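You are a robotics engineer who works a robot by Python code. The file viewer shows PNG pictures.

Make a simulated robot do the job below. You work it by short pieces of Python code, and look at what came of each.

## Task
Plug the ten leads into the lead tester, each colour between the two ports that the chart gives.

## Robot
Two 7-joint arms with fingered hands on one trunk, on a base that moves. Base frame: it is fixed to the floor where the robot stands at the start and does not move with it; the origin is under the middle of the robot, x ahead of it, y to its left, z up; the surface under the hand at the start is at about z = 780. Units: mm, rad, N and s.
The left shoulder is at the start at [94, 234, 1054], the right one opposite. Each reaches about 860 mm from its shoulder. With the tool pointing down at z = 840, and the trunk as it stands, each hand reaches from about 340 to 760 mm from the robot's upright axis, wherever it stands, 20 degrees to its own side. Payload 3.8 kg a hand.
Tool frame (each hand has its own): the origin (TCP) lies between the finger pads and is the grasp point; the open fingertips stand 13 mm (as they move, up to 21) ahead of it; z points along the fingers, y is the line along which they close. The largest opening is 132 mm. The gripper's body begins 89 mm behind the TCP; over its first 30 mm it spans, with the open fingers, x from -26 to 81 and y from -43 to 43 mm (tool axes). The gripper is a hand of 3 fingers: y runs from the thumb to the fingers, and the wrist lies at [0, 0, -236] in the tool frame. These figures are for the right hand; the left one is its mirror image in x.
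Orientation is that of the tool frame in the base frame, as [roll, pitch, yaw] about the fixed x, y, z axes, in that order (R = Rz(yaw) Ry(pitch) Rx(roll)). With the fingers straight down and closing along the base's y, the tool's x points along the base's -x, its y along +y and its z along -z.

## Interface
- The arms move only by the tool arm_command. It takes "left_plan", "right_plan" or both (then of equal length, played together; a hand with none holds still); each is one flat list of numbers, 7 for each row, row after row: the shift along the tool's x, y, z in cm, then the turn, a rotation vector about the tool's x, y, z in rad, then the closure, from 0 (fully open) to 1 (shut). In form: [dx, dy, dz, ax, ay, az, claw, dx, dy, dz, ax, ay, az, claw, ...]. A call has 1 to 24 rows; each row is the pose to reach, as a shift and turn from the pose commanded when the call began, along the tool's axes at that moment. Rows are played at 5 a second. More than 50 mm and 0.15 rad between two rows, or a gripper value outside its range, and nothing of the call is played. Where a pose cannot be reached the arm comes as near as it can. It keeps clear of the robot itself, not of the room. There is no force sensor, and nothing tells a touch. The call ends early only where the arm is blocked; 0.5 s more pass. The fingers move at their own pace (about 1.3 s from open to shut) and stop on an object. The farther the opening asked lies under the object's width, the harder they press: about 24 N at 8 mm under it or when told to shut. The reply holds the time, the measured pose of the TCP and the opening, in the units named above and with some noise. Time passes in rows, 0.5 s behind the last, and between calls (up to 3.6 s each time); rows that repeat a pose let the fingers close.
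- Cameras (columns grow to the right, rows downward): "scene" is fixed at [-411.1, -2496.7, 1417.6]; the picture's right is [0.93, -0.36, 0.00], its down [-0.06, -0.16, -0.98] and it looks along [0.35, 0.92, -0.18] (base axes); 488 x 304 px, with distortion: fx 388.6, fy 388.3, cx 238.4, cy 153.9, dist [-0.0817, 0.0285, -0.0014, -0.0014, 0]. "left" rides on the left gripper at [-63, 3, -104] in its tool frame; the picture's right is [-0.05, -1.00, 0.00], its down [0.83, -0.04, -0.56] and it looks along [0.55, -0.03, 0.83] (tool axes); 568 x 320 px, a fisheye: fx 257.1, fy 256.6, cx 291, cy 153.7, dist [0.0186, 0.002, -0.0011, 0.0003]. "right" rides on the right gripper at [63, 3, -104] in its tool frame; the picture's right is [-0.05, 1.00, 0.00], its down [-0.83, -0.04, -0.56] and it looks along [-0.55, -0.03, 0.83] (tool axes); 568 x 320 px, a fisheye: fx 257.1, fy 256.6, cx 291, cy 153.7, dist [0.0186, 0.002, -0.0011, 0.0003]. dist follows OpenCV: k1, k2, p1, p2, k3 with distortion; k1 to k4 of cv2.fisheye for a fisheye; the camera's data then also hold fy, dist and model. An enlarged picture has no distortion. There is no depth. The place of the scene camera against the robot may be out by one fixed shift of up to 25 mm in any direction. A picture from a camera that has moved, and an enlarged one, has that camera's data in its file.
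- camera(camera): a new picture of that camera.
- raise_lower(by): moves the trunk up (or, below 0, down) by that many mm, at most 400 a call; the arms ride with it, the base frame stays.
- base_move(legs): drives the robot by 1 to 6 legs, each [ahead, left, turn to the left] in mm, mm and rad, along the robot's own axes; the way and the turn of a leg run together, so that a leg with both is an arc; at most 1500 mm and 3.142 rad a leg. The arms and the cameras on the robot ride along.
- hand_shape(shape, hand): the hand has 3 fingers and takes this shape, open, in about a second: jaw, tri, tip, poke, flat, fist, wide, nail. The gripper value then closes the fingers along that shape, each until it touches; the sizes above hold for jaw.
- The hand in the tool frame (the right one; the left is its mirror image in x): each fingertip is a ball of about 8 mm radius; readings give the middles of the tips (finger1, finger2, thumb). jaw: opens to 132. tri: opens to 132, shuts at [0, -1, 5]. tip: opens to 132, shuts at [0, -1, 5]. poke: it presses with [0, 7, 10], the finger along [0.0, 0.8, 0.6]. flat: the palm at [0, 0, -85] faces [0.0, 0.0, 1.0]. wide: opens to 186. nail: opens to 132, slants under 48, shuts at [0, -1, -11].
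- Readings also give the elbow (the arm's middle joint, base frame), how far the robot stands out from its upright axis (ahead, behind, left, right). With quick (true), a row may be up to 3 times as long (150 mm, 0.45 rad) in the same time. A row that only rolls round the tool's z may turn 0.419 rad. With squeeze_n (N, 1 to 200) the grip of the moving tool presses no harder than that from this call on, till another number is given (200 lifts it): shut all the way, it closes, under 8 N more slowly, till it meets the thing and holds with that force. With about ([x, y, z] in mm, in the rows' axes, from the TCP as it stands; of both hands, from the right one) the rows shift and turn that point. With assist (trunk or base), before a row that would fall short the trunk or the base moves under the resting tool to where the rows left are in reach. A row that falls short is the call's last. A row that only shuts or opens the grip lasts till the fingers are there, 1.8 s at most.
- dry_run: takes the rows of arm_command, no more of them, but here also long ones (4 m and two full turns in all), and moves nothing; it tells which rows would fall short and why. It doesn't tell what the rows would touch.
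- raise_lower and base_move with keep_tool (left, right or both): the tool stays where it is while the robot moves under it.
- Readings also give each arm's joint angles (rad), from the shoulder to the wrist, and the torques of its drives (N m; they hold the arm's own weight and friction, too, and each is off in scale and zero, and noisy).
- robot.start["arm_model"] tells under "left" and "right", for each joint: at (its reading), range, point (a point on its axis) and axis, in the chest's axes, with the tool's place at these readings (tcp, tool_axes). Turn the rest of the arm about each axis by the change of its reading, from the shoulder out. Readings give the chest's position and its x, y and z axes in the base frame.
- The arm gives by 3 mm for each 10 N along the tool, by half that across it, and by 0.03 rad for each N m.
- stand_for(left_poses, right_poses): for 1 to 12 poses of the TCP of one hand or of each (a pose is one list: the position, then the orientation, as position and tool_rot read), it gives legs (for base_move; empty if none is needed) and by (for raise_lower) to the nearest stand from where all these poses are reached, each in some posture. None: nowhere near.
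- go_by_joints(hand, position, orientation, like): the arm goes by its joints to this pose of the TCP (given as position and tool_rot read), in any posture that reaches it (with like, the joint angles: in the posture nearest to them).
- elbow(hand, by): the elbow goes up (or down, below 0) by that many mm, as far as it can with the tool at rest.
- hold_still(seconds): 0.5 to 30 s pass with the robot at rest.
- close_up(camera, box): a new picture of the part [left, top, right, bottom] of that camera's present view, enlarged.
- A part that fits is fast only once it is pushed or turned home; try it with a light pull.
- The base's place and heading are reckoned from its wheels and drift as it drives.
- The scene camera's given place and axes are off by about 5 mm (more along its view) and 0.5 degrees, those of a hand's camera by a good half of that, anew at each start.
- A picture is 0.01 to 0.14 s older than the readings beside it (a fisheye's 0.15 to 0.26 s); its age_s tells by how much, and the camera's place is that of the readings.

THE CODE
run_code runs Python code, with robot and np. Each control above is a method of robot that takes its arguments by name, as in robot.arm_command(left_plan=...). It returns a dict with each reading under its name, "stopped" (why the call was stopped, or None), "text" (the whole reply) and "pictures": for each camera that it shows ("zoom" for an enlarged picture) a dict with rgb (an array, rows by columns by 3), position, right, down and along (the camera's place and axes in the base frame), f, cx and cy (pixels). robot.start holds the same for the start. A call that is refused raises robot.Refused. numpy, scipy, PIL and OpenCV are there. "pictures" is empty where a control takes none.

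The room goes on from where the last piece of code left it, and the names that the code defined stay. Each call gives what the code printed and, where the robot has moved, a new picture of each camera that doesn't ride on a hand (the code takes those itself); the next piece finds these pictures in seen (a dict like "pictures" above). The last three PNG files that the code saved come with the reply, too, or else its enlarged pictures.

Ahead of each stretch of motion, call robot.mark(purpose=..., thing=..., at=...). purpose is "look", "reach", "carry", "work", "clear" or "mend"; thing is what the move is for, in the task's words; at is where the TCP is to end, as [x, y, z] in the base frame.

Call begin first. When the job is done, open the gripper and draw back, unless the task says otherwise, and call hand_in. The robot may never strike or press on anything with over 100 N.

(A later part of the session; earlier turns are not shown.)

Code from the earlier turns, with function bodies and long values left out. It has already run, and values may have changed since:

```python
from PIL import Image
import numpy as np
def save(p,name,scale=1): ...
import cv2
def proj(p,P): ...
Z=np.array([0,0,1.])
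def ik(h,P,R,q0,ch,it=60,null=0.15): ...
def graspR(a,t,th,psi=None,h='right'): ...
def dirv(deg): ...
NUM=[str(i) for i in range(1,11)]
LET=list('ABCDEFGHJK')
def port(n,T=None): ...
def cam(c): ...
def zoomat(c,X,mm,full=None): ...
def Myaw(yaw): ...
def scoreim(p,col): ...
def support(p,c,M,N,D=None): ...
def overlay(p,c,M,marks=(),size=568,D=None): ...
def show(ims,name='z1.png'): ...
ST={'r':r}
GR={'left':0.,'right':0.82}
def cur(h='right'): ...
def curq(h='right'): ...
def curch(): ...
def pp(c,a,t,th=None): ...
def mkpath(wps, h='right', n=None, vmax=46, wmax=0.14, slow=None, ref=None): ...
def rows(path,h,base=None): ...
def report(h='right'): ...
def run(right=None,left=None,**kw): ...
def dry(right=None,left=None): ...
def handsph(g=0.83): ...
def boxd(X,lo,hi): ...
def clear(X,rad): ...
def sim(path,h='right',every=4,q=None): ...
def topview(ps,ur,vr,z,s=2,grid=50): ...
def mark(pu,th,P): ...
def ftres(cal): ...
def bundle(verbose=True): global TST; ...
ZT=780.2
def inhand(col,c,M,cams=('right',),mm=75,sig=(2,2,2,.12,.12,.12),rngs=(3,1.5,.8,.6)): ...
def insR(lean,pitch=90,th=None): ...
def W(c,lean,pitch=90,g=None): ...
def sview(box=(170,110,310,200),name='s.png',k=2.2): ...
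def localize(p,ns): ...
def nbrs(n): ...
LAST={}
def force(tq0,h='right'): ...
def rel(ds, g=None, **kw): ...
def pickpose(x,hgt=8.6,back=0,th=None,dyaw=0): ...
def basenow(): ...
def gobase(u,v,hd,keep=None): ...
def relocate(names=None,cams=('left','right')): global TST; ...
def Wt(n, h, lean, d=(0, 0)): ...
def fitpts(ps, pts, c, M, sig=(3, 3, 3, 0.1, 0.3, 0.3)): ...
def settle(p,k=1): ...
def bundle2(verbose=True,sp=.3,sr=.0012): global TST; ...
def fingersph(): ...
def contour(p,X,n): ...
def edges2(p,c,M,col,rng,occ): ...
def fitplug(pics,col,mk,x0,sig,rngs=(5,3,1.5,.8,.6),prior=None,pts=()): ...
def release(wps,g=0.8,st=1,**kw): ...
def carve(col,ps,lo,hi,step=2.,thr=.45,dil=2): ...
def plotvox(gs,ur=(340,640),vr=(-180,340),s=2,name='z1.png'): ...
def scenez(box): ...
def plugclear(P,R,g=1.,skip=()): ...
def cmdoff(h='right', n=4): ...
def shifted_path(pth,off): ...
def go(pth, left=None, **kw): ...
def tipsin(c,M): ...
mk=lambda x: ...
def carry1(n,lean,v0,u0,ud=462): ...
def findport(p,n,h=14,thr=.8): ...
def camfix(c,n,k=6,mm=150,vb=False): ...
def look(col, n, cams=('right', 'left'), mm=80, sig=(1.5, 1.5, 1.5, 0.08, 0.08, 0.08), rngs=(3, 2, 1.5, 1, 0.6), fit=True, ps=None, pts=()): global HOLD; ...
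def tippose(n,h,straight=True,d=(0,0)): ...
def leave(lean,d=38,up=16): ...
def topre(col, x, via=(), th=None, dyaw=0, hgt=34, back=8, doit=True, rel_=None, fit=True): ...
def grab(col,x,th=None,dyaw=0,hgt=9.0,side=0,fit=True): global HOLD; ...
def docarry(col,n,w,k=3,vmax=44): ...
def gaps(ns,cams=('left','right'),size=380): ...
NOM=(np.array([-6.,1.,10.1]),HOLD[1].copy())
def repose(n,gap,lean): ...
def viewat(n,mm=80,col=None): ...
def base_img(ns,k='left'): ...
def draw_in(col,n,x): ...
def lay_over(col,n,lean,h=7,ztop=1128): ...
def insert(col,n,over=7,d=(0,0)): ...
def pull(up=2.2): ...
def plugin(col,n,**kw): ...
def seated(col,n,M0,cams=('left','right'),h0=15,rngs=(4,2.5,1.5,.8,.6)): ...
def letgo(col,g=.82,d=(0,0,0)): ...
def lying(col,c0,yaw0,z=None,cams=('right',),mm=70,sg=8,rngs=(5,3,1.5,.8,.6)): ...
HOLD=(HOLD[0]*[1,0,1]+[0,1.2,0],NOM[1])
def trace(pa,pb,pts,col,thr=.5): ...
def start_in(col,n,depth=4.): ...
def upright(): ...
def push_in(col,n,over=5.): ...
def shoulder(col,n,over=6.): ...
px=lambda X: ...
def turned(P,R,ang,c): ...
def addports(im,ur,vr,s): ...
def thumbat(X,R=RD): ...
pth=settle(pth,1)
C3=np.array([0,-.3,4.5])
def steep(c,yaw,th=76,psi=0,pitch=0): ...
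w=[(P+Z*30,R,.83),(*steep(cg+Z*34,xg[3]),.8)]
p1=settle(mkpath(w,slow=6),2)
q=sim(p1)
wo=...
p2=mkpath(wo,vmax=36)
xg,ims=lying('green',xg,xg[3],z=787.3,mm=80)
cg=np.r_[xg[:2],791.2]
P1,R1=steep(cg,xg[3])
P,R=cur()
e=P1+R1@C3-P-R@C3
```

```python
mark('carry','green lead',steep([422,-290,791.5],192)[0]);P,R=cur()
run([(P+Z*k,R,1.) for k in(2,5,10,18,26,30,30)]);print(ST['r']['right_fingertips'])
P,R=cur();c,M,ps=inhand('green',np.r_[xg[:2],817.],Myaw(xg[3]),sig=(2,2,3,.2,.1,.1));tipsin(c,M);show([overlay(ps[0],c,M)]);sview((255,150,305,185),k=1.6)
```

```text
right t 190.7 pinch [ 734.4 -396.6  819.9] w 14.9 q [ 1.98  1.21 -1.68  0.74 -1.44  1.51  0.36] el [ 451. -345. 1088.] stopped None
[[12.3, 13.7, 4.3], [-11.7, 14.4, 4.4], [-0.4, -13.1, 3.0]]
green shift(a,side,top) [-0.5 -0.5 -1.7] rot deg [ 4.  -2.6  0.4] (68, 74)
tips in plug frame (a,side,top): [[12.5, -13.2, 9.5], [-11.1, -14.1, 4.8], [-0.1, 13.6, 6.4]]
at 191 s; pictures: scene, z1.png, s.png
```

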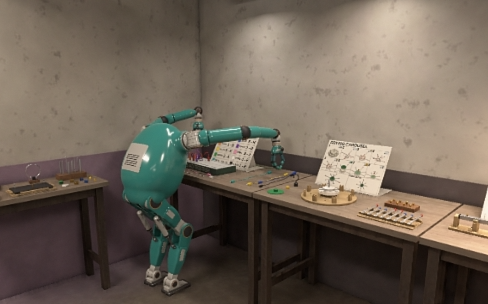

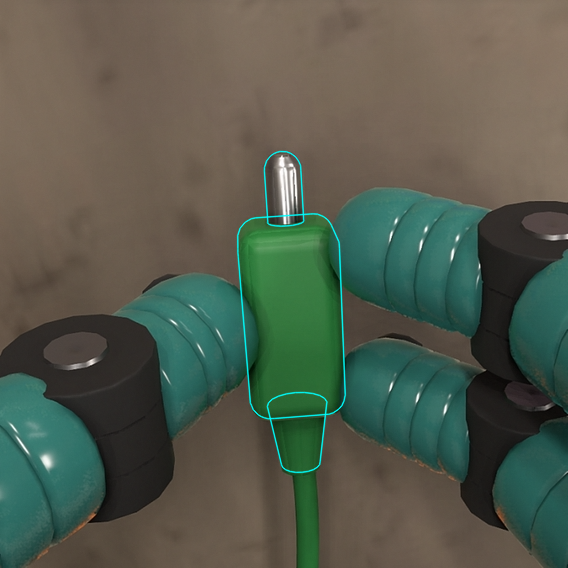

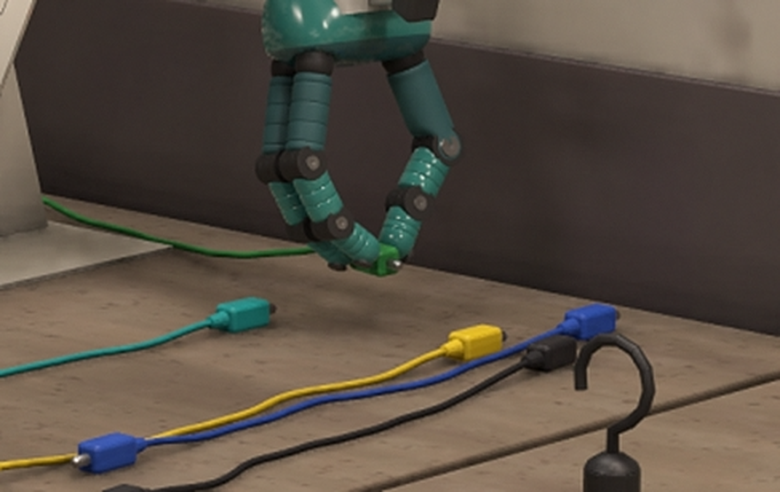

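```python
import inspect
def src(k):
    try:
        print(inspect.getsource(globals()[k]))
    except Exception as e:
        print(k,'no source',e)
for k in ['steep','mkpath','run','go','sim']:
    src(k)
```

```text
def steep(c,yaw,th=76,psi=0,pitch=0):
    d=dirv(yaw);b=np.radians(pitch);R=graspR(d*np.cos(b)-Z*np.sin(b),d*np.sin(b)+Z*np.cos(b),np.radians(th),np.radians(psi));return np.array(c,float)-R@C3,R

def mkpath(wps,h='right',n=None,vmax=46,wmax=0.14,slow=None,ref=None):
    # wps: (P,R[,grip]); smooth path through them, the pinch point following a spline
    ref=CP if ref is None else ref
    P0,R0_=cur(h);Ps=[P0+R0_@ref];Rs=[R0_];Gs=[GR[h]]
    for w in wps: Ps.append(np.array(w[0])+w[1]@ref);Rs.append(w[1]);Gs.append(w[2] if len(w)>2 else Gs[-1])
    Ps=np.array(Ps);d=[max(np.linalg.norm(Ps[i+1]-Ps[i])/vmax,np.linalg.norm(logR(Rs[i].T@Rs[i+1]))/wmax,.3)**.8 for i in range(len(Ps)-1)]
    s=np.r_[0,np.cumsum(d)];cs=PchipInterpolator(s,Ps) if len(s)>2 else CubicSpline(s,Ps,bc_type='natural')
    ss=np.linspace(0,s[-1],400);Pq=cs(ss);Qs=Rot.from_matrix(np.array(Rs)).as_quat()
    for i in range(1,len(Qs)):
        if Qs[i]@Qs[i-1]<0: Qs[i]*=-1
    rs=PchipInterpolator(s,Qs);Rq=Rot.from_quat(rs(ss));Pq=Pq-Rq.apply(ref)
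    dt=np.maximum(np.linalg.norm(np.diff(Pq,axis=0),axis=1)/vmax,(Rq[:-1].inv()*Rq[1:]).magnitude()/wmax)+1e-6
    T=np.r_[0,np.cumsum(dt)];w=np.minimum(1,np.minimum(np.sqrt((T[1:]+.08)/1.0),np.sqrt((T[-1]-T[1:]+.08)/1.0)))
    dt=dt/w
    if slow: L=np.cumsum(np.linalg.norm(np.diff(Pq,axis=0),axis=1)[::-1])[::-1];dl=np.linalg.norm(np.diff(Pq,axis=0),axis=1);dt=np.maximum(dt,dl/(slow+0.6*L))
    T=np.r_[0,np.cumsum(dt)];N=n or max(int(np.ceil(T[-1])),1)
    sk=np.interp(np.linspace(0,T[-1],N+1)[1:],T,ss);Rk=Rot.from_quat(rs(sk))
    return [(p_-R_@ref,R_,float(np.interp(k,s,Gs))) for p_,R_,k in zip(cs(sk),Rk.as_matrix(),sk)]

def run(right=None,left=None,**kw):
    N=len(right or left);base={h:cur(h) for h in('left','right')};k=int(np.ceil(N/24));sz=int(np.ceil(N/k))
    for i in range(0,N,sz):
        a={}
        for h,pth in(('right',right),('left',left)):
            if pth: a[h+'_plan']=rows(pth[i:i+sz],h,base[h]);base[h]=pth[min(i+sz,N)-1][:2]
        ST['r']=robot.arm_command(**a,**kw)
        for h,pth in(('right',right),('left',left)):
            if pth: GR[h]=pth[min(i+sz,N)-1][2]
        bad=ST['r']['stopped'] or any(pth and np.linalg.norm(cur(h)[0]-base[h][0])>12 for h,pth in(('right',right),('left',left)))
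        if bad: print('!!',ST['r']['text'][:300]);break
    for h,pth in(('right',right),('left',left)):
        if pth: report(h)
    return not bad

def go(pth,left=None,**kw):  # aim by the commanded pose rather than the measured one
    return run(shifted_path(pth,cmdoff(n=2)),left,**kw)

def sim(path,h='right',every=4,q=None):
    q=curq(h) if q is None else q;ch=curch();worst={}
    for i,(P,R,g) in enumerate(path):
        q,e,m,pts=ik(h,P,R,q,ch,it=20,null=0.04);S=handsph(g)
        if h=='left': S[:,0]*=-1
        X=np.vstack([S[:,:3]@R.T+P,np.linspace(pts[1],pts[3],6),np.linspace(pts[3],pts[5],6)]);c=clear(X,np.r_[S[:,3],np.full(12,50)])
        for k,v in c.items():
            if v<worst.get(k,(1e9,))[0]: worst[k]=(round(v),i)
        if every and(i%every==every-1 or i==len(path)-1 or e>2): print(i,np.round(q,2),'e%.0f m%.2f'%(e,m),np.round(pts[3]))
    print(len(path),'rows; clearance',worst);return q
at 191 s; pictures: none, as the robot has not moved
```

```python
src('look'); 
pr=cam('right');pl=cam('left')
show([np.vstack([pr['rgb'],pl['rgb']])],'z1.png')
sview((150,90,340,210),'s.png',2)
print(cur(),curq(),basenow())
```

```text
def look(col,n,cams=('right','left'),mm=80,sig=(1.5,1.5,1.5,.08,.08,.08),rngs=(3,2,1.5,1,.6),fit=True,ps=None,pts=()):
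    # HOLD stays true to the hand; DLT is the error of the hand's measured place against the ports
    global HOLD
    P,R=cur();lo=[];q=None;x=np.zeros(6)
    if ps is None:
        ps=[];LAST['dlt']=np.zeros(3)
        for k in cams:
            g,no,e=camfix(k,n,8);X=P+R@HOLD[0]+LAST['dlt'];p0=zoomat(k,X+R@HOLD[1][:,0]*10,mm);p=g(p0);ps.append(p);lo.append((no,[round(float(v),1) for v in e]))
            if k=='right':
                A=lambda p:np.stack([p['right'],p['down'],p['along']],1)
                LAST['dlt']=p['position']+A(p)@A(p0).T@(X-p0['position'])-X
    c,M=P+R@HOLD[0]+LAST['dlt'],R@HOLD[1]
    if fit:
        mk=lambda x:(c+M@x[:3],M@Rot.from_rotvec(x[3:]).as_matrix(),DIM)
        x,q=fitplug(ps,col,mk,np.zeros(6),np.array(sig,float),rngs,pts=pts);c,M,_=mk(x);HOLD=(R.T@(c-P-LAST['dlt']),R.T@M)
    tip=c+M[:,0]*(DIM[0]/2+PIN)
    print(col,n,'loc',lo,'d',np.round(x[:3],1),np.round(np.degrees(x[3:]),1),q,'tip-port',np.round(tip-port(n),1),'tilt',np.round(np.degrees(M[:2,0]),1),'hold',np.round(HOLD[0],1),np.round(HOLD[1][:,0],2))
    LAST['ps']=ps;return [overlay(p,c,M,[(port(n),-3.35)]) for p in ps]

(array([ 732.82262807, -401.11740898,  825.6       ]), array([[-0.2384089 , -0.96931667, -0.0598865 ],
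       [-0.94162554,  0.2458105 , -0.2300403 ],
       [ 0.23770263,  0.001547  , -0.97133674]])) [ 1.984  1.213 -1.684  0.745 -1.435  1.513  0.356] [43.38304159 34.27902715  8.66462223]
at 191 s; pictures: z1.png, s.png
```

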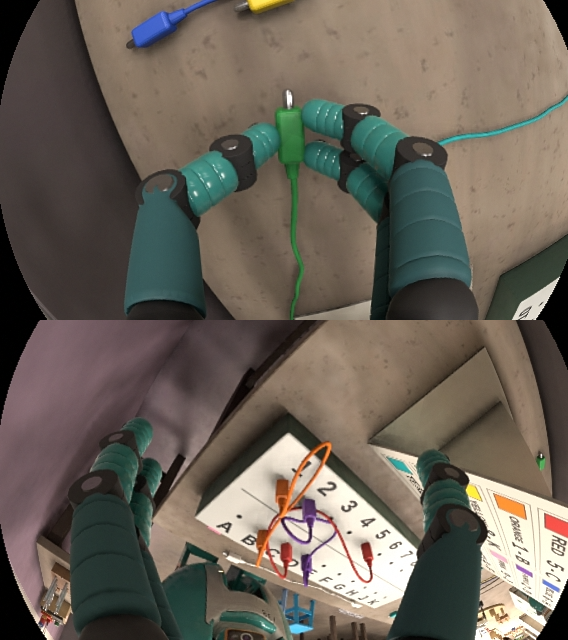

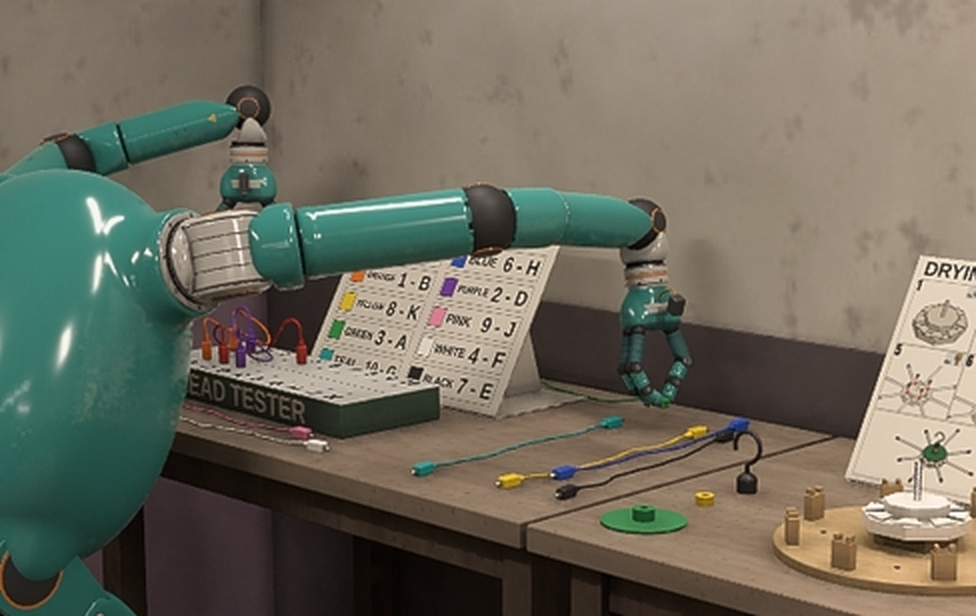

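```python
wo=[steep([715,-470,930],268,60),steep([690,-510,1010],275,50),steep([590,-400,1035],250,55),steep([510,-305,990],215,65),steep([445,-290,870],195,72),steep([425,-290,810],192,74),steep([422,-290,797],192,76)]
pth=mkpath(wo,vmax=36);sim(pth);dry(pth)
print(HOLD)
p=zoomat('left',[820,-60,787],200);save(p,'z1.png',1)
```

```text
3 [ 2.23  1.36 -1.85  0.95 -1.68  1.62  0.2 ] e0 m0.39 [ 421. -370. 1143.]
7 [ 2.59  1.52 -2.04  1.28 -1.8   1.82  0.26] e0 m0.19 [ 370. -401. 1191.]
11 [ 2.87  1.44 -2.31  1.48 -1.34  2.    0.96] e0 m0.00 [ 359. -383. 1233.]
15 [ 2.76  1.62 -2.12  1.77 -1.09  1.94  1.76] e0 m0.07 [ 337. -424. 1196.]
19 [ 2.34  1.87 -1.92  2.15 -1.24  1.59  2.16] e0 m0.36 [ 291. -471. 1140.]
21 [ 2.15  1.91 -1.88  2.25 -1.36  1.41  2.22] e0 m0.27 [ 281. -478. 1132.]
22 rows; clearance {'table': (5, 21), 'tester': (75, 21), 'chart': (87, 0), 'wall': (70, 0), 'hook': (208, 5)}
every row is in reach
right fingertips at the last pose, as now bent (base frame): [[480.0, -115.0, 799.0], [500.0, -102.0, 792.0], [505.0, -131.0, 797.0]]
(array([-5.48287932,  2.34735644,  9.88577664]), array([[ 0.57957041,  0.38151781,  0.72009882],
       [ 0.12982235, -0.91558172,  0.38059989],
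       [ 0.80451495, -0.12709951, -0.58017361]]))
at 191 s; pictures: scene, z1.png
```

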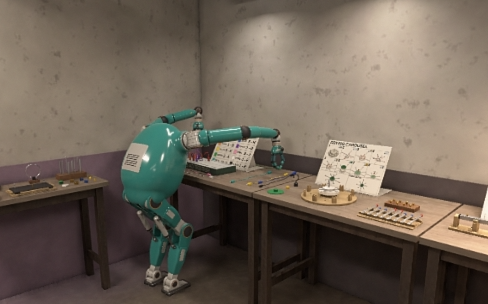

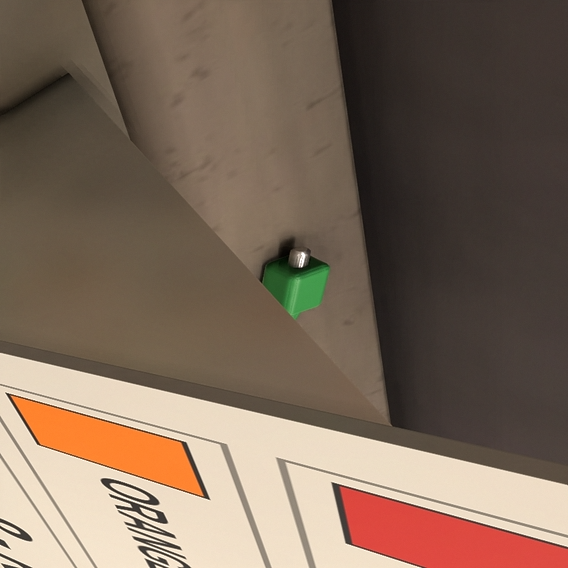

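```python
def minm(pth,h='right'):
    q=curq(h);ch=curch();o=[]
    for P,R,g in pth:
        q,e,m,pts=ik(h,P,R,q,ch,it=20,null=0.04);o.append((m,e))
    o=np.array(o);return len(pth),round(o[:,0].min(),2),int(o[:,0].argmin()),round(o[:,1].max(),1)
for (y1,t1,y2,t2,z2) in [(275,50,250,55,1035),(265,50,240,45,1030),(260,45,235,40,1030),(255,50,230,50,1025),(250,45,225,45,1025)]:
    wo=[steep([715,-470,930],(256+y1)/2,60),steep([690,-510,1005],y1,t1),steep([600,-410,z2],y2,t2),steep([510,-310,985],210,60),steep([445,-290,870],195,72),steep([425,-290,810],192,74),steep([422,-290,797],192,76)]
    print(y1,t1,y2,t2,minm(mkpath(wo,vmax=36)))
```

```text
275 50 250 55 (22, np.float64(0.0), 12, np.float64(0.0))
265 50 240 45 (22, np.float64(0.0), 11, np.float64(0.7))
260 45 235 40 (21, np.float64(0.0), 9, np.float64(5.8))
255 50 230 50 (21, np.float64(0.0), 10, np.float64(0.9))
250 45 225 45 (21, np.float64(0.0), 9, np.float64(14.5))
at 191 s; pictures: none, as the robot has not moved
```

```python
for (y1,t1,y2,t2,z1,z2) in [(275,65,250,70,1005,1030),(275,76,250,76,1005,1030),(265,70,240,70,990,1010),(265,76,235,76,980,1000),(270,60,245,65,980,1000)]:
    wo=[steep([715,-475,915],(256+y1)/2,(76+t1)/2),steep([690,-525,z1],y1,t1),steep([600,-430,z2],y2,t2),steep([510,-320,965],210,72),steep([445,-290,870],195,74),steep([425,-290,810],192,75),steep([422,-290,797],192,76)]
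    pth=mkpath(wo,vmax=36);print(y1,t1,y2,t2,minm(pth))
    sim(pth)
```

```text
275 65 250 70 (22, np.float64(0.04), 12, np.float64(0.0))
3 [ 2.18  1.36 -1.78  0.79 -1.54  1.6   0.08] e0 m0.41 [ 422. -373. 1134.]
7 [ 2.52  1.54 -1.92  1.03 -1.64  1.76  0.03] e0 m0.25 [ 369. -407. 1182.]
11 [ 2.8   1.62 -2.12  1.43 -1.38  1.97  0.88] e0 m0.04 [ 335. -423. 1201.]
15 [ 2.68  1.72 -2.02  1.79 -1.17  1.89  1.74] e0 m0.11 [ 321. -444. 1176.]
19 [ 2.31  1.89 -1.89  2.18 -1.25  1.57  2.17] e0 m0.34 [ 285. -474. 1139.]
21 [ 2.14  1.91 -1.86  2.25 -1.36  1.41  2.22] e0 m0.27 [ 281. -478. 1132.]
22 rows; clearance {'table': (5, 21), 'tester': (75, 21), 'chart': (96, 0), 'wall': (71, 0), 'hook': (193, 5)}
275 76 250 76 (22, np.float64(0.04), 12, np.float64(0.0))
3 [ 2.16  1.35 -1.75  0.69 -1.46  1.61 -0.01] e0 m0.40 [ 424. -372. 1131.]
7 [ 2.51  1.52 -1.93  0.84 -1.48  1.76 -0.09] e0 m0.25 [ 375. -401. 1182.]
11 [ 2.77  1.67 -2.05  1.43 -1.37  1.96  0.87] e0 m0.05 [ 328. -432. 1193.]
15 [ 2.68  1.72 -2.02  1.79 -1.17  1.89  1.74] e0 m0.11 [ 321. -444. 1177.]
19 [ 2.31  1.89 -1.89  2.18 -1.25  1.57  2.17] e0 m0.34 [ 285. -474. 1139.]
21 [ 2.14  1.91 -1.86  2.25 -1.36  1.41  2.22] e0 m0.27 [ 281. -478. 1132.]
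22 rows; clearance {'table': (5, 21), 'tester': (75, 21), 'chart': (99, 0), 'wall': (72, 0), 'hook': (191, 5)}
265 70 240 70 (21, np.float64(0.06), 11, np.float64(0.0))
3 [ 2.17  1.32 -1.78  0.68 -1.48  1.62  0.1 ] e0 m0.38 [ 430. -363. 1130.]
7 [ 2.5   1.49 -2.    0.93 -1.52  1.78  0.2 ] e0 m0.23 [ 380. -397. 1182.]
11 [ 2.77  1.62 -2.14  1.46 -1.32  1.94  1.1 ] e0 m0.06 [ 337. -424. 1197.]
15 [ 2.6   1.78 -1.96  1.92 -1.16  1.83  1.92] e0 m0.17 [ 310. -455. 1164.]
19 [ 2.21  1.9  -1.88  2.22 -1.31  1.47  2.2 ] e0 m0.29 [ 283. -476. 1134.]
20 [ 2.13  1.91 -1.86  2.25 -1.36  1.41  2.22] e0 m0.27 [ 281. -478. 1132.]
21 rows; clearance {'table': (5, 20), 'tester': (75, 20), 'chart': (97, 0), 'wall': (70, 0), 'hook': (186, 6)}
265 76 235 76 (21, np.float64(0.08), 12, np.float64(0.0))
3 [ 2.16  1.32 -1.77  0.63 -1.44  1.62  0.05] e0 m0.38 [ 431. -363. 1128.]
7 [ 2.48  1.53 -1.97  0.91 -1.44  1.76  0.22] e0 m0.24 [ 375. -405. 1177.]
11 [ 2.72  1.67 -2.07  1.46 -1.31  1.92  1.15] e0 m0.09 [ 331. -433. 1187.]
15 [ 2.6   1.78 -1.96  1.92 -1.16  1.84  1.92] e0 m0.17 [ 310. -455. 1163.]
19 [ 2.21  1.9  -1.88  2.22 -1.31  1.47  2.2 ] e0 m0.29 [ 283. -476. 1134.]
20 [ 2.13  1.91 -1.86  2.25 -1.36  1.41  2.22] e0 m0.27 [ 281. -478. 1132.]
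21 rows; clearance {'table': (5, 20), 'tester': (75, 20), 'chart': (98, 0), 'wall': (70, 0), 'hook': (181, 5)}
270 60 245 65 (21, np.float64(0.07), 11, np.float64(0.0))
3 [ 2.18  1.34 -1.8   0.79 -1.56  1.61  0.14] e0 m0.40 [ 426. -367. 1134.]
7 [ 2.51  1.54 -1.99  1.15 -1.65  1.78  0.29] e0 m0.23 [ 370. -407. 1179.]
11 [ 2.76  1.6  -2.17  1.49 -1.32  1.94  1.1 ] e0 m0.07 [ 343. -419. 1199.]
15 [ 2.6   1.79 -1.96  1.92 -1.16  1.83  1.92] e0 m0.17 [ 309. -456. 1163.]
19 [ 2.21  1.9  -1.88  2.22 -1.31  1.47  2.2 ] e0 m0.29 [ 283. -476. 1134.]
20 [ 2.13  1.91 -1.86  2.25 -1.36  1.41  2.22] e0 m0.27 [ 281. -478. 1132.]
21 rows; clearance {'table': (5, 20), 'tester': (75, 20), 'chart': (94, 0), 'wall': (70, 0), 'hook': (183, 5)}
at 191 s; pictures: none, as the robot has not moved
```

```python
wo=[steep([715,-480,905],261,73),steep([688,-535,980],262,72)]
pth=mkpath(wo,vmax=34);print(minm(pth));mark('carry','green lead',steep([422,-290,793],192,76)[0]);run(pth)
pr=cam('right');save(pr,'z1.png',1.5)
sview((230,130,330,200),'s.png',1.7)
```

```text
(8, np.float64(0.32), 7, np.float64(0.0))
right t 192.9 pinch [ 690.2 -528.5  977.7] w 13.6 q [ 2.25  1.34 -1.77  0.48 -1.57  1.71 -0.14] el [ 422. -365. 1148.] stopped None
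at 193 s; pictures: scene, z1.png, s.png
```

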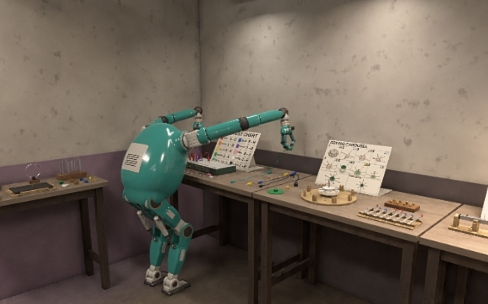

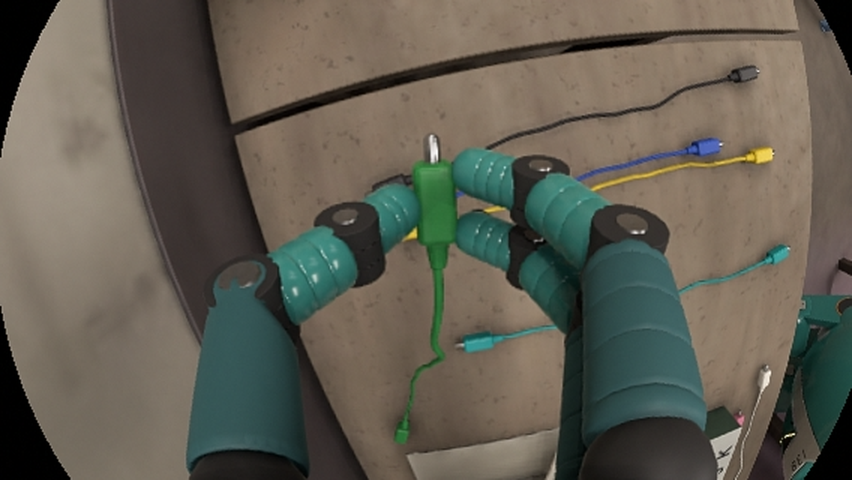

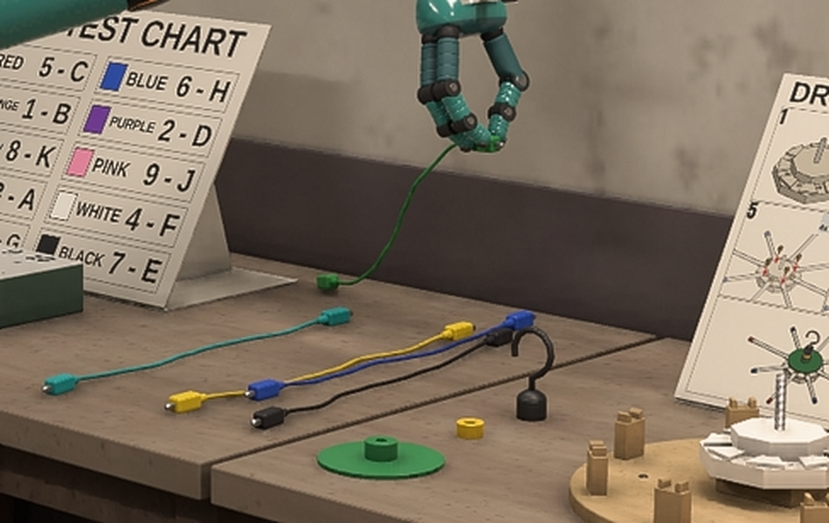

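```python
im=topview([pr],(560,880),(-420,-140),ZT+4,2.4,20);Image.fromarray(im).save('z1.png')
P,R=cur();d=R@C3+P
# pose of the held plug
Rs=steep([0,0,0],262,72)[1];M=Myaw(262)
c,M,ps=inhand('green',P+R@C3-Z*5.5,M,sig=(3,2,3,.15,.15,.15));tipsin(c,M);GH=(R.T@(c-P),R.T@M);print(GH,c,M)
show([overlay(ps[0],c,M)],'z2.png')
```

```text
green shift(a,side,top) [ 1.1 -0.6 -0.2] rot deg [ 4.8 -6.   0.3] (67, 70)
tips in plug frame (a,side,top): [[11.1, -13.0, 9.4], [-12.0, -13.7, 4.6], [-1.1, 14.0, 6.0]]
(array([-0.71442527,  0.31814591, 10.23924028]), array([[ 0.97853893,  0.01334996,  0.20562912],
       [-0.00434799, -0.99633933,  0.08537587],
       [ 0.20601615, -0.08443768, -0.97489878]])) [ 688.5346117  -535.10824622  973.73597364] [[-0.1375296   0.98807917 -0.06917483]
 [-0.98499066 -0.12907681  0.11459748]
 [ 0.10430252  0.08389711  0.99100064]]
at 193 s; pictures: z1.png, z2.png
```

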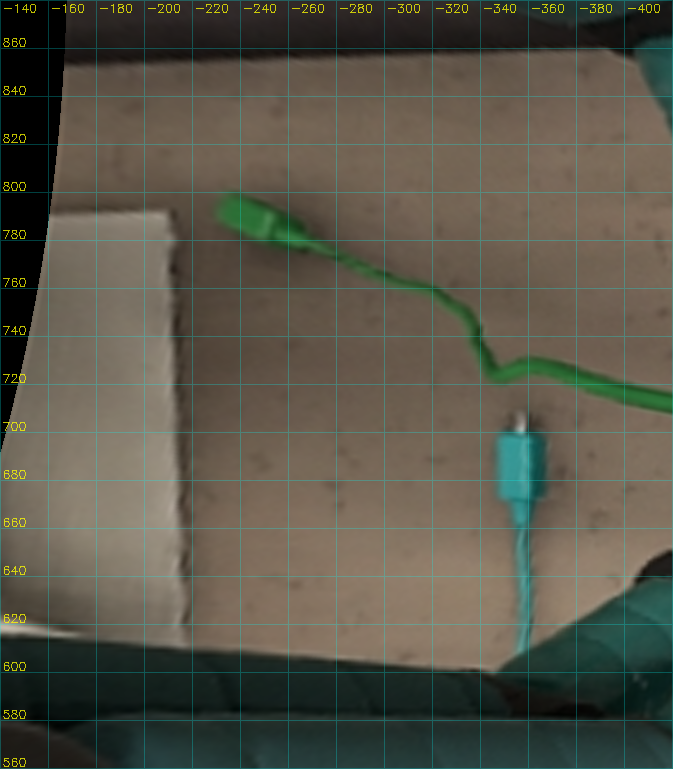

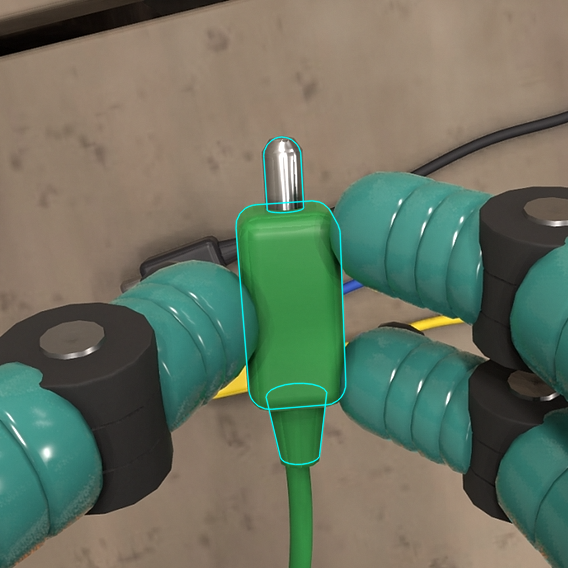

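```python
wo=[steep([600,-440,995],238,74),steep([505,-330,955],210,74),steep([445,-296,865],195,76),steep([425,-290,812],192,78),steep([422,-290,793.2],192,78)]
pth=settle(mkpath(wo,vmax=36,slow=3),1);print(minm(pth));q=sim(pth,every=0)
x=np.array([422,-290,787.4,192]);q=sim([(*pickpose(x,34,8),.83),(*pickpose(x,9),.85)],every=1,q=q)
txt=robot.dry_run(right_plan=rows(pth[::-2][::-1],'right'))['text'].split('\n')[0];print(txt)
if 'every row' in txt:
    go(pth)
    P,R=cur();c,M,ps=inhand('green',P+R@GH[0],R@GH[1],sig=(2,2,2,.1,.1,.1));print(c,M[:,0]);tipsin(c,M)
    show([overlay(ps[0],c,M)],'z2.png');sview((230,130,330,200),'s.png',1.7)
```

```text
(18, np.float64(0.09), 6, np.float64(0.0))
18 rows; clearance {'table': (2, 16), 'tester': (75, 16), 'chart': (173, 17), 'wall': (124, 0), 'hook': (178, 0)}
0 [ 2.15  1.35 -2.14  1.59 -0.87  1.86  1.61] e0 m0.15 [ 422. -377. 1120.]
1 [ 2.1   1.34 -2.14  1.6  -0.89  1.8   1.6 ] e0 m0.21 [ 425. -377. 1109.]
2 rows; clearance {'table': (1, 1), 'tester': (64, 1), 'chart': (11, 1), 'wall': (184, 0), 'hook': (323, 1)}
every row is in reach
right t 196.6 pinch [ 428.9 -289.7  795.6] w 10.1 q [ 2.09  1.92 -1.82  2.26 -1.39  1.39  2.22] el [ 276. -478. 1133.] stopped None
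green shift(a,side,top) [-2.8  2.4 -0.2] rot deg [ 8.4  6.  -5.7] (47, 52)
[ 425.72675348 -292.15116738  791.06786349] [-0.9844829  -0.13167614 -0.11599487]
tips in plug frame (a,side,top): [[13.3, -8.5, 13.9], [-8.6, -14.0, 5.8], [-0.4, 10.8, 5.5]]
at 197 s; pictures: scene, z2.png, s.png
```

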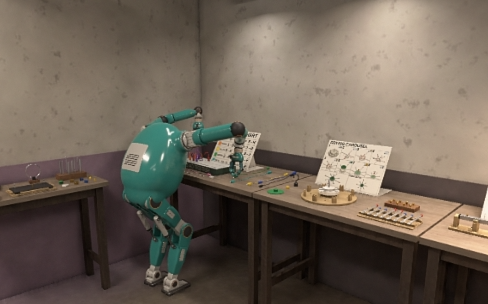

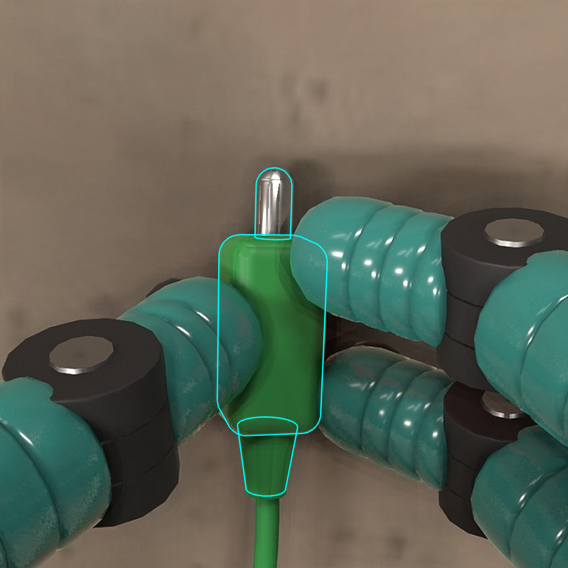

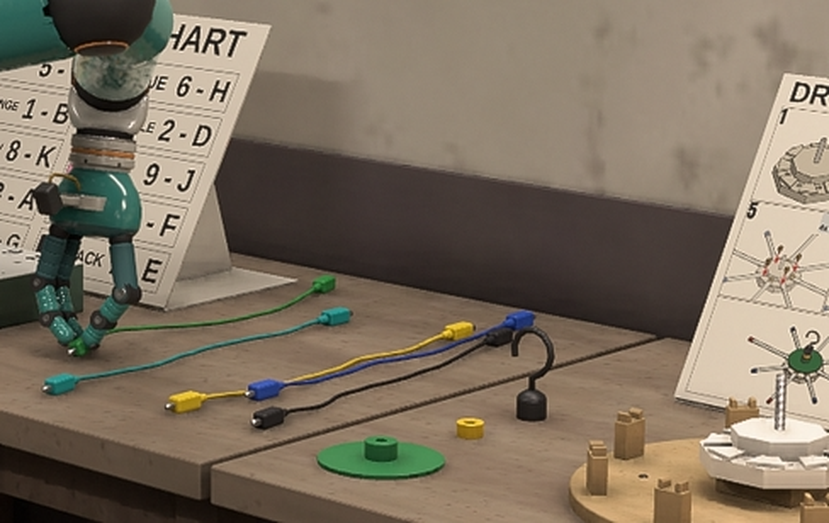

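```python
x=np.array([425.5,-292,787.4,187.5]);P,R=cur()
GR['right']=.82
pre=pickpose(x,24,6);pth=settle(mkpath([(P+Z*12,R,.82),(*pre,.83)],slow=6),2);sim(pth,every=0);sim([(*pickpose(x,9),.85)],every=1)
txt=robot.dry_run(right_plan=rows(pth[::-2][::-1]+[(*pickpose(x,9),.83)],'right'))['text'].split('\n')[0];print(txt)
GR['right']=1.
if 'every row' in txt:
    mark('clear','green lead',P);run([(P-Z*1.5,R,1.),(P-Z*1.5,R,.82)],squeeze_n=200)
    mark('reach','green lead',pickpose(x,9)[0]);go(pth)
    x,ims=lying('green',x,x[3],z=x[2],mm=75);show(ims,'z2.png')
```

```text
10 rows; clearance {'table': (16, 9), 'tester': (69, 9), 'chart': (20, 7), 'wall': (179, 7), 'hook': (308, 4)}
0 [ 2.04  1.36 -2.09  1.55 -0.87  1.82  1.62] e0 m0.19 [ 420. -384. 1103.]
1 rows; clearance {'table': (1, 0), 'tester': (70, 0), 'chart': (20, 0), 'wall': (185, 0), 'hook': (313, 0)}
every row is in reach
right t 198.3 pinch [ 428.4 -291.9  790.4] w 26.7 q [ 2.08  1.92 -1.83  2.26 -1.4   1.37  2.22] el [ 272. -477. 1133.] stopped None
right t 200.4 pinch [ 438.1 -288.9  805.7] w 23.4 q [ 1.97  1.4  -1.9   1.55 -0.9   1.91  1.68] el [ 410. -396. 1092.] stopped None
green [ 423.9 -296.   787.3  189.3] (87, 92)
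at 200 s; pictures: scene, z2.png
```

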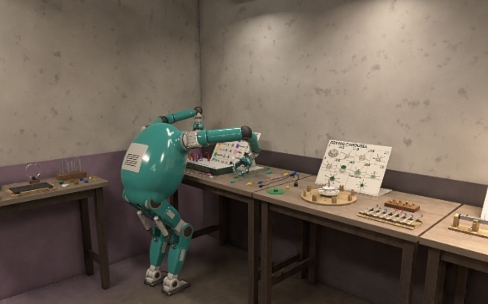

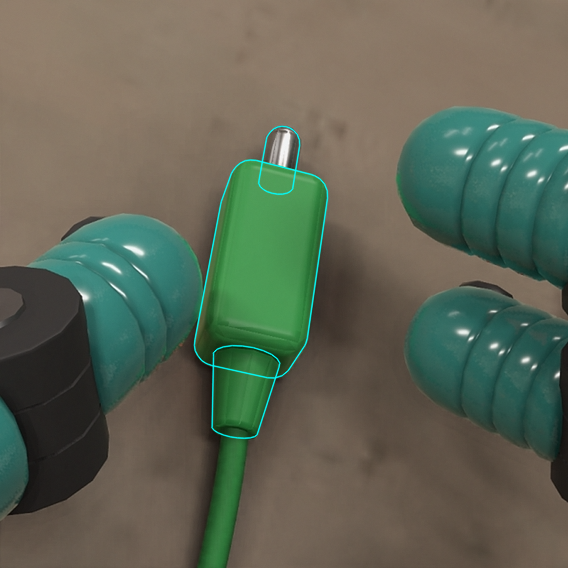

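```python
ims=grab('green',x);print(LAST['gripok'],HOLD[0]);show(ims,'z2.png')
```

```text
right t 201.6 pinch [ 430.8 -294.   790.6] w 18.6 q [ 1.94  1.4  -1.91  1.57 -0.94  1.89  1.66] el [ 414. -398. 1086.] stopped None
err [-0.  -0.9 -1.3]
right t 203.1 pinch [ 431.8 -294.5  789.5] w 7.9 q [ 1.94  1.4  -1.91  1.57 -0.94  1.88  1.66] el [ 415. -396. 1086.] stopped None
[[11.5, 0.2, 0.8], [-11.7, 15.3, 5.0], [0.1, -6.9, 0.2]] gap 9.6
green shift(a,side,top) [1.2 2.4 0. ] rot deg [-0.2  0.1  3.5] (24, 24)
tips in plug frame (a,side,top): [[-2.6, 9.6, 16.8], [-9.6, -14.0, 3.3], [-10.2, 11.5, 5.8]]
True [-3.38391263  2.53399649 13.14976972]
at 203 s; pictures: scene, z2.png
```

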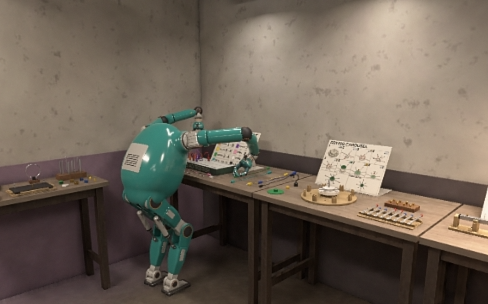

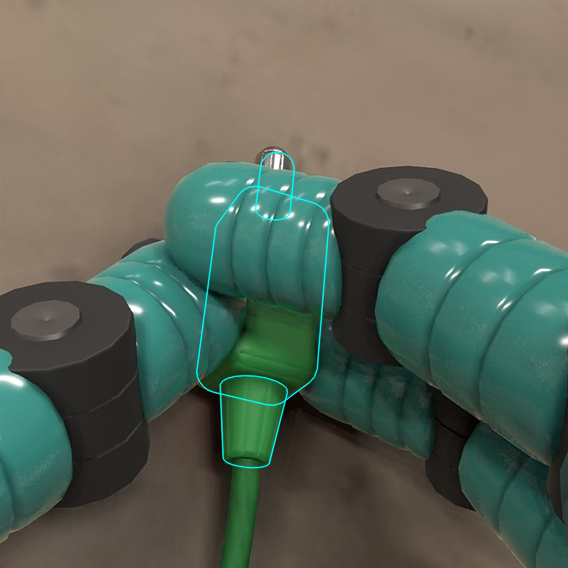

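```python
HOLD=(np.array([-6,1.2,11.5]),NOM[1])
g=camfix('left','3',12)[0];p=g(zoomat('left',port('3')+Z*10+[-25,0,0],230))
im=p['rgb'].copy()
for n in NUM+LET:
    uv=proj(p,port(n));cv2.circle(im,(int(uv[0]),int(uv[1])),5,(0,255,255),1);cv2.putText(im,n,(int(uv[0])+6,int(uv[1])),0,.5,(0,160,255),1)
Image.fromarray(im).resize((1000,1000)).save('z1.png')
sview((185,140,235,175),'s.png',1.8)
for lean in(230,240,252,265,280): print(lean,plugclear(*Wt('3',-9.6,lean)),plugclear(*Wt('3',-9.6,lean),.82),plugclear(*Wt('3',2,lean,(20,0))),plugclear(*Wt('3',2,lean,(-15,0))))
```

```text
230 (11, 'D') (11, 'D') (20, '2') (8, 'D')
240 (14, 'D') (14, 'D') (22, '2') (9, 'D')
252 (23, 'D') (23, 'D') (25, '2') (15, 'D')
265 (21, '5') (21, '5') (17, '5') (25, 'D')
280 (9, '5') (9, '5') (13, '5') (22, '5')
at 203 s; pictures: z1.png, s.png
```

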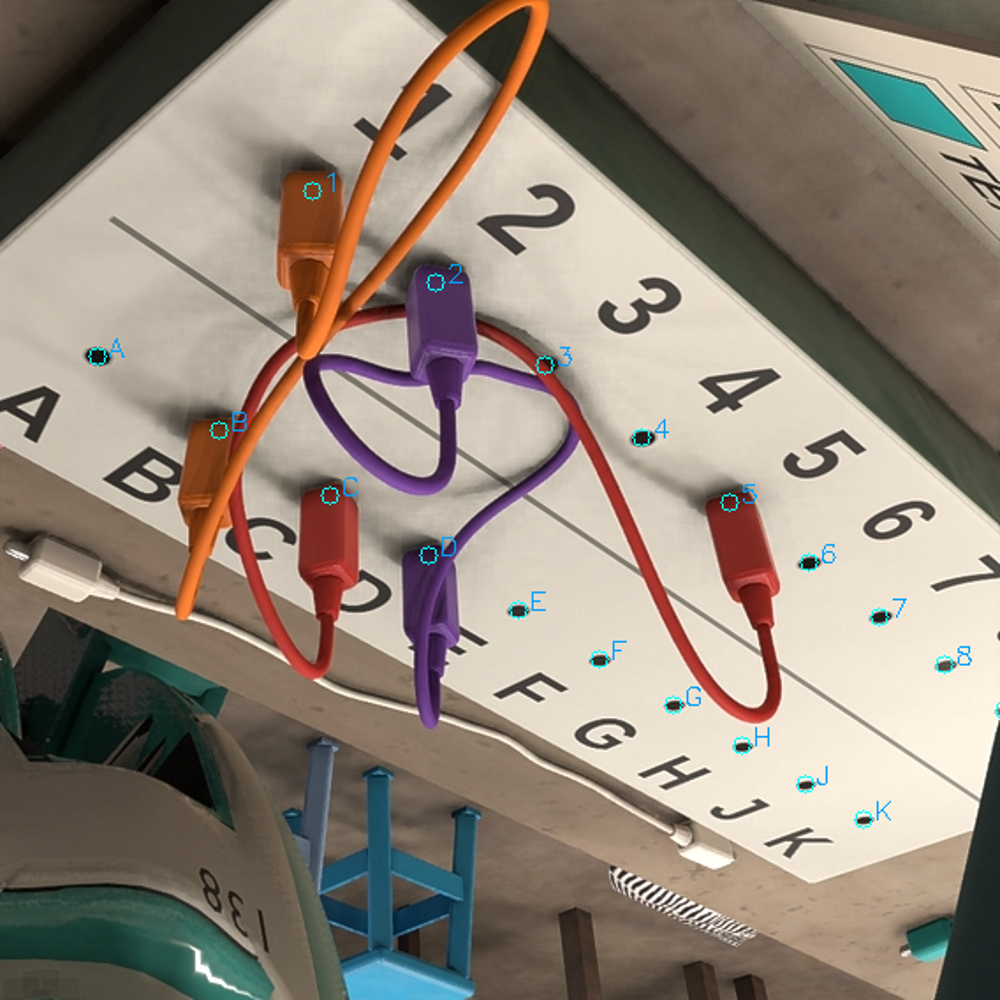

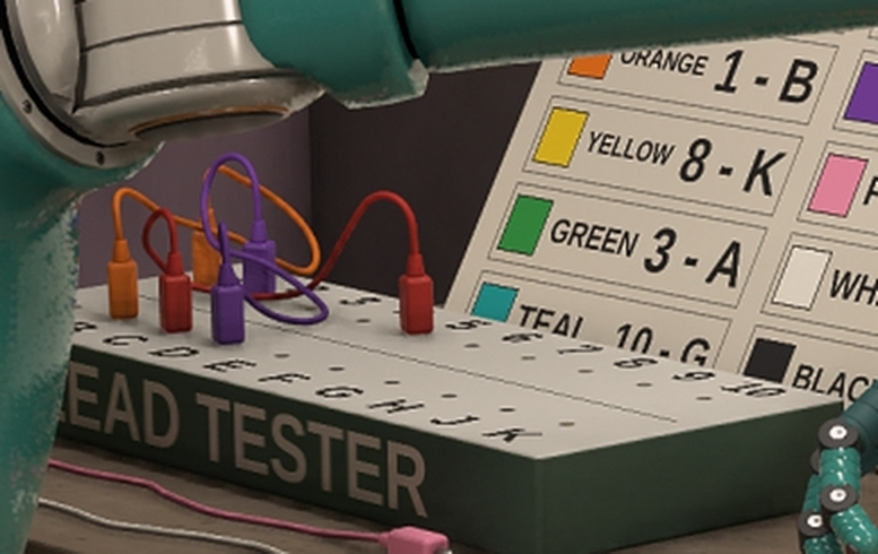

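```python
w=[W([x[0]+15,x[1]-5,900],197,22),W([425,-320,1005],220,62),W([432,-275,1052],230,85),W([450,-195,1061],236,90),W([455,-160,1066],238,90)]
pth=mkpath(w,vmax=34);print(minm(pth));sim(pth,every=0);txt=robot.dry_run(right_plan=rows(pth[::-2][::-1],'right'))['text'].split('\n')[0];print(txt)
if 'every row' in txt:
    mark('carry','green lead',Wt('3',-9,250)[0]);run(pth);sview((200,110,300,200),'s.png',1.7);save(cam('right'),'z1.png',1.5)
```

```text
(17, np.float64(0.06), 5, np.float64(0.0))
17 rows; clearance {'table': (18, 0), 'tester': (78, 0), 'chart': (32, 0), 'wall': (193, 0), 'hook': (318, 0)}
every row is in reach
right t 207.0 pinch [ 452.5 -158.7 1065.2] w 7.1 q [ 2.51  2.08 -1.3   2.3  -0.93  1.38  1.23] el [ 221. -493. 1139.] stopped None
at 208 s; pictures: scene, s.png, z1.png
```

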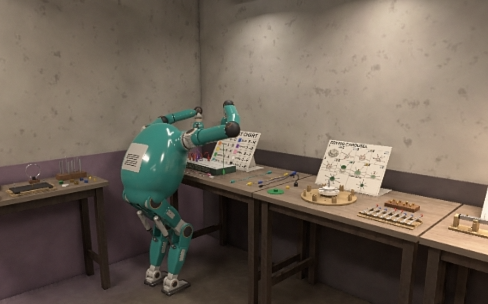

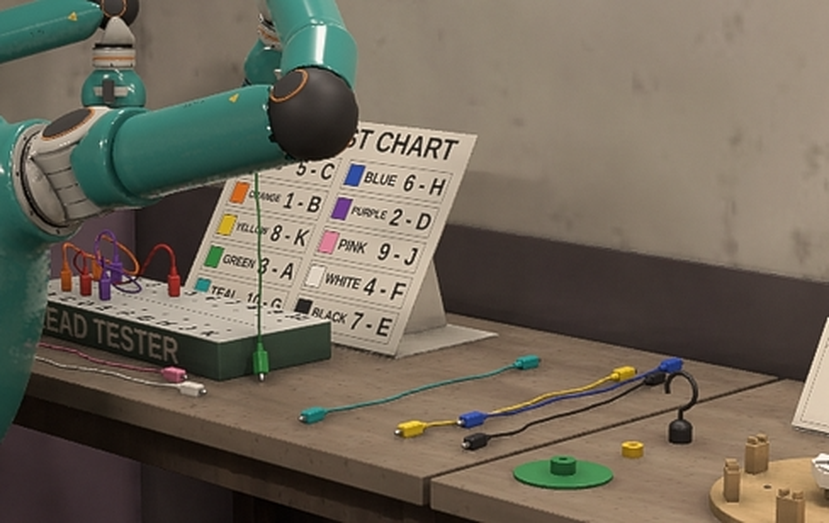

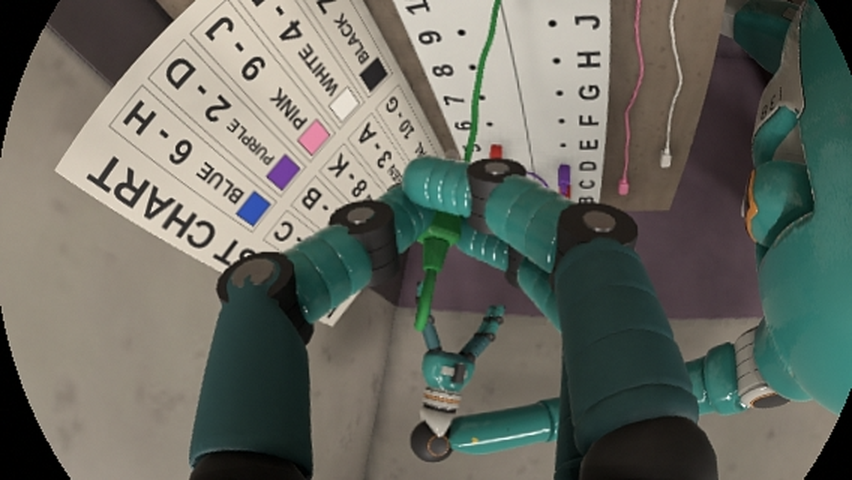

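```python
def lay_over2(col,n,lean,h=7,ztop=1128,d=(0,0),doit=True):
    p_=port(n)+[d[0],d[1],0];w=[W([452,-150,ztop],238,90),W([452,-120,ztop-14],238,90),W([453,-85,1065],240,90),W([452,-25,1005],(240+lean)/2,90),W([(452+2*p_[0])/3,p_[1]-70,955],lean,90),Wt(n,45,lean,d),Wt(n,h,lean,d)]
    pth=settle(mkpath(w,vmax=29,slow=3),2);sim(pth,every=0);print(minm(pth),[plugclear(P_,R_,g_) for P_,R_,g_ in pth[-8:]]);txt=robot.dry_run(right_plan=rows(pth[::-2][::-1],'right'))['text'].split('\n')[0];print(txt)
    if 'every row' not in txt or not doit: return False
    mark('carry',col+' lead',Wt(n,-9,lean)[0]);return go(pth)
if lay_over2('green','3',252,h=6,d=(21,0)):
    ims=look('green','3',sig=(2,2,2,.1,.1,.1),mm=100);show(ims);sview((185,130,255,185),'s.png',1.7)
```

```text
23 rows; clearance {'table': (67, 20), 'tester': (16, 20), 'chart': (94, 20), 'wall': (298, 22), 'hook': (331, 9)}
(23, np.float64(0.09), 8, np.float64(0.0)) [(59, '5'), (55, '2'), (36, '2'), (30, '2'), (27, '2'), (26, '2'), (26, '2'), (26, '2')]
every row is in reach
right t 212.4 pinch [516.7 173.2 869. ] w 4.3 q [ 2.17  0.94 -1.53  1.98 -1.62  0.82  1.57] el [ 481. -254. 1125.] stopped None
green 3 loc [(2, [-0.1, -0.7, -0.2]), (1, [-0.5, 0.8, 0.1])] d [ 1.2 -0.6  1. ] [6.3 0.8 1.5] (107, 125) tip-port [20.3 -1.2  6.9] tilt [1.5 0.4] hold [-4.9  2.4 12. ] [0.51 0.16 0.85]
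at 212 s; pictures: scene, z1.png, s.png
```

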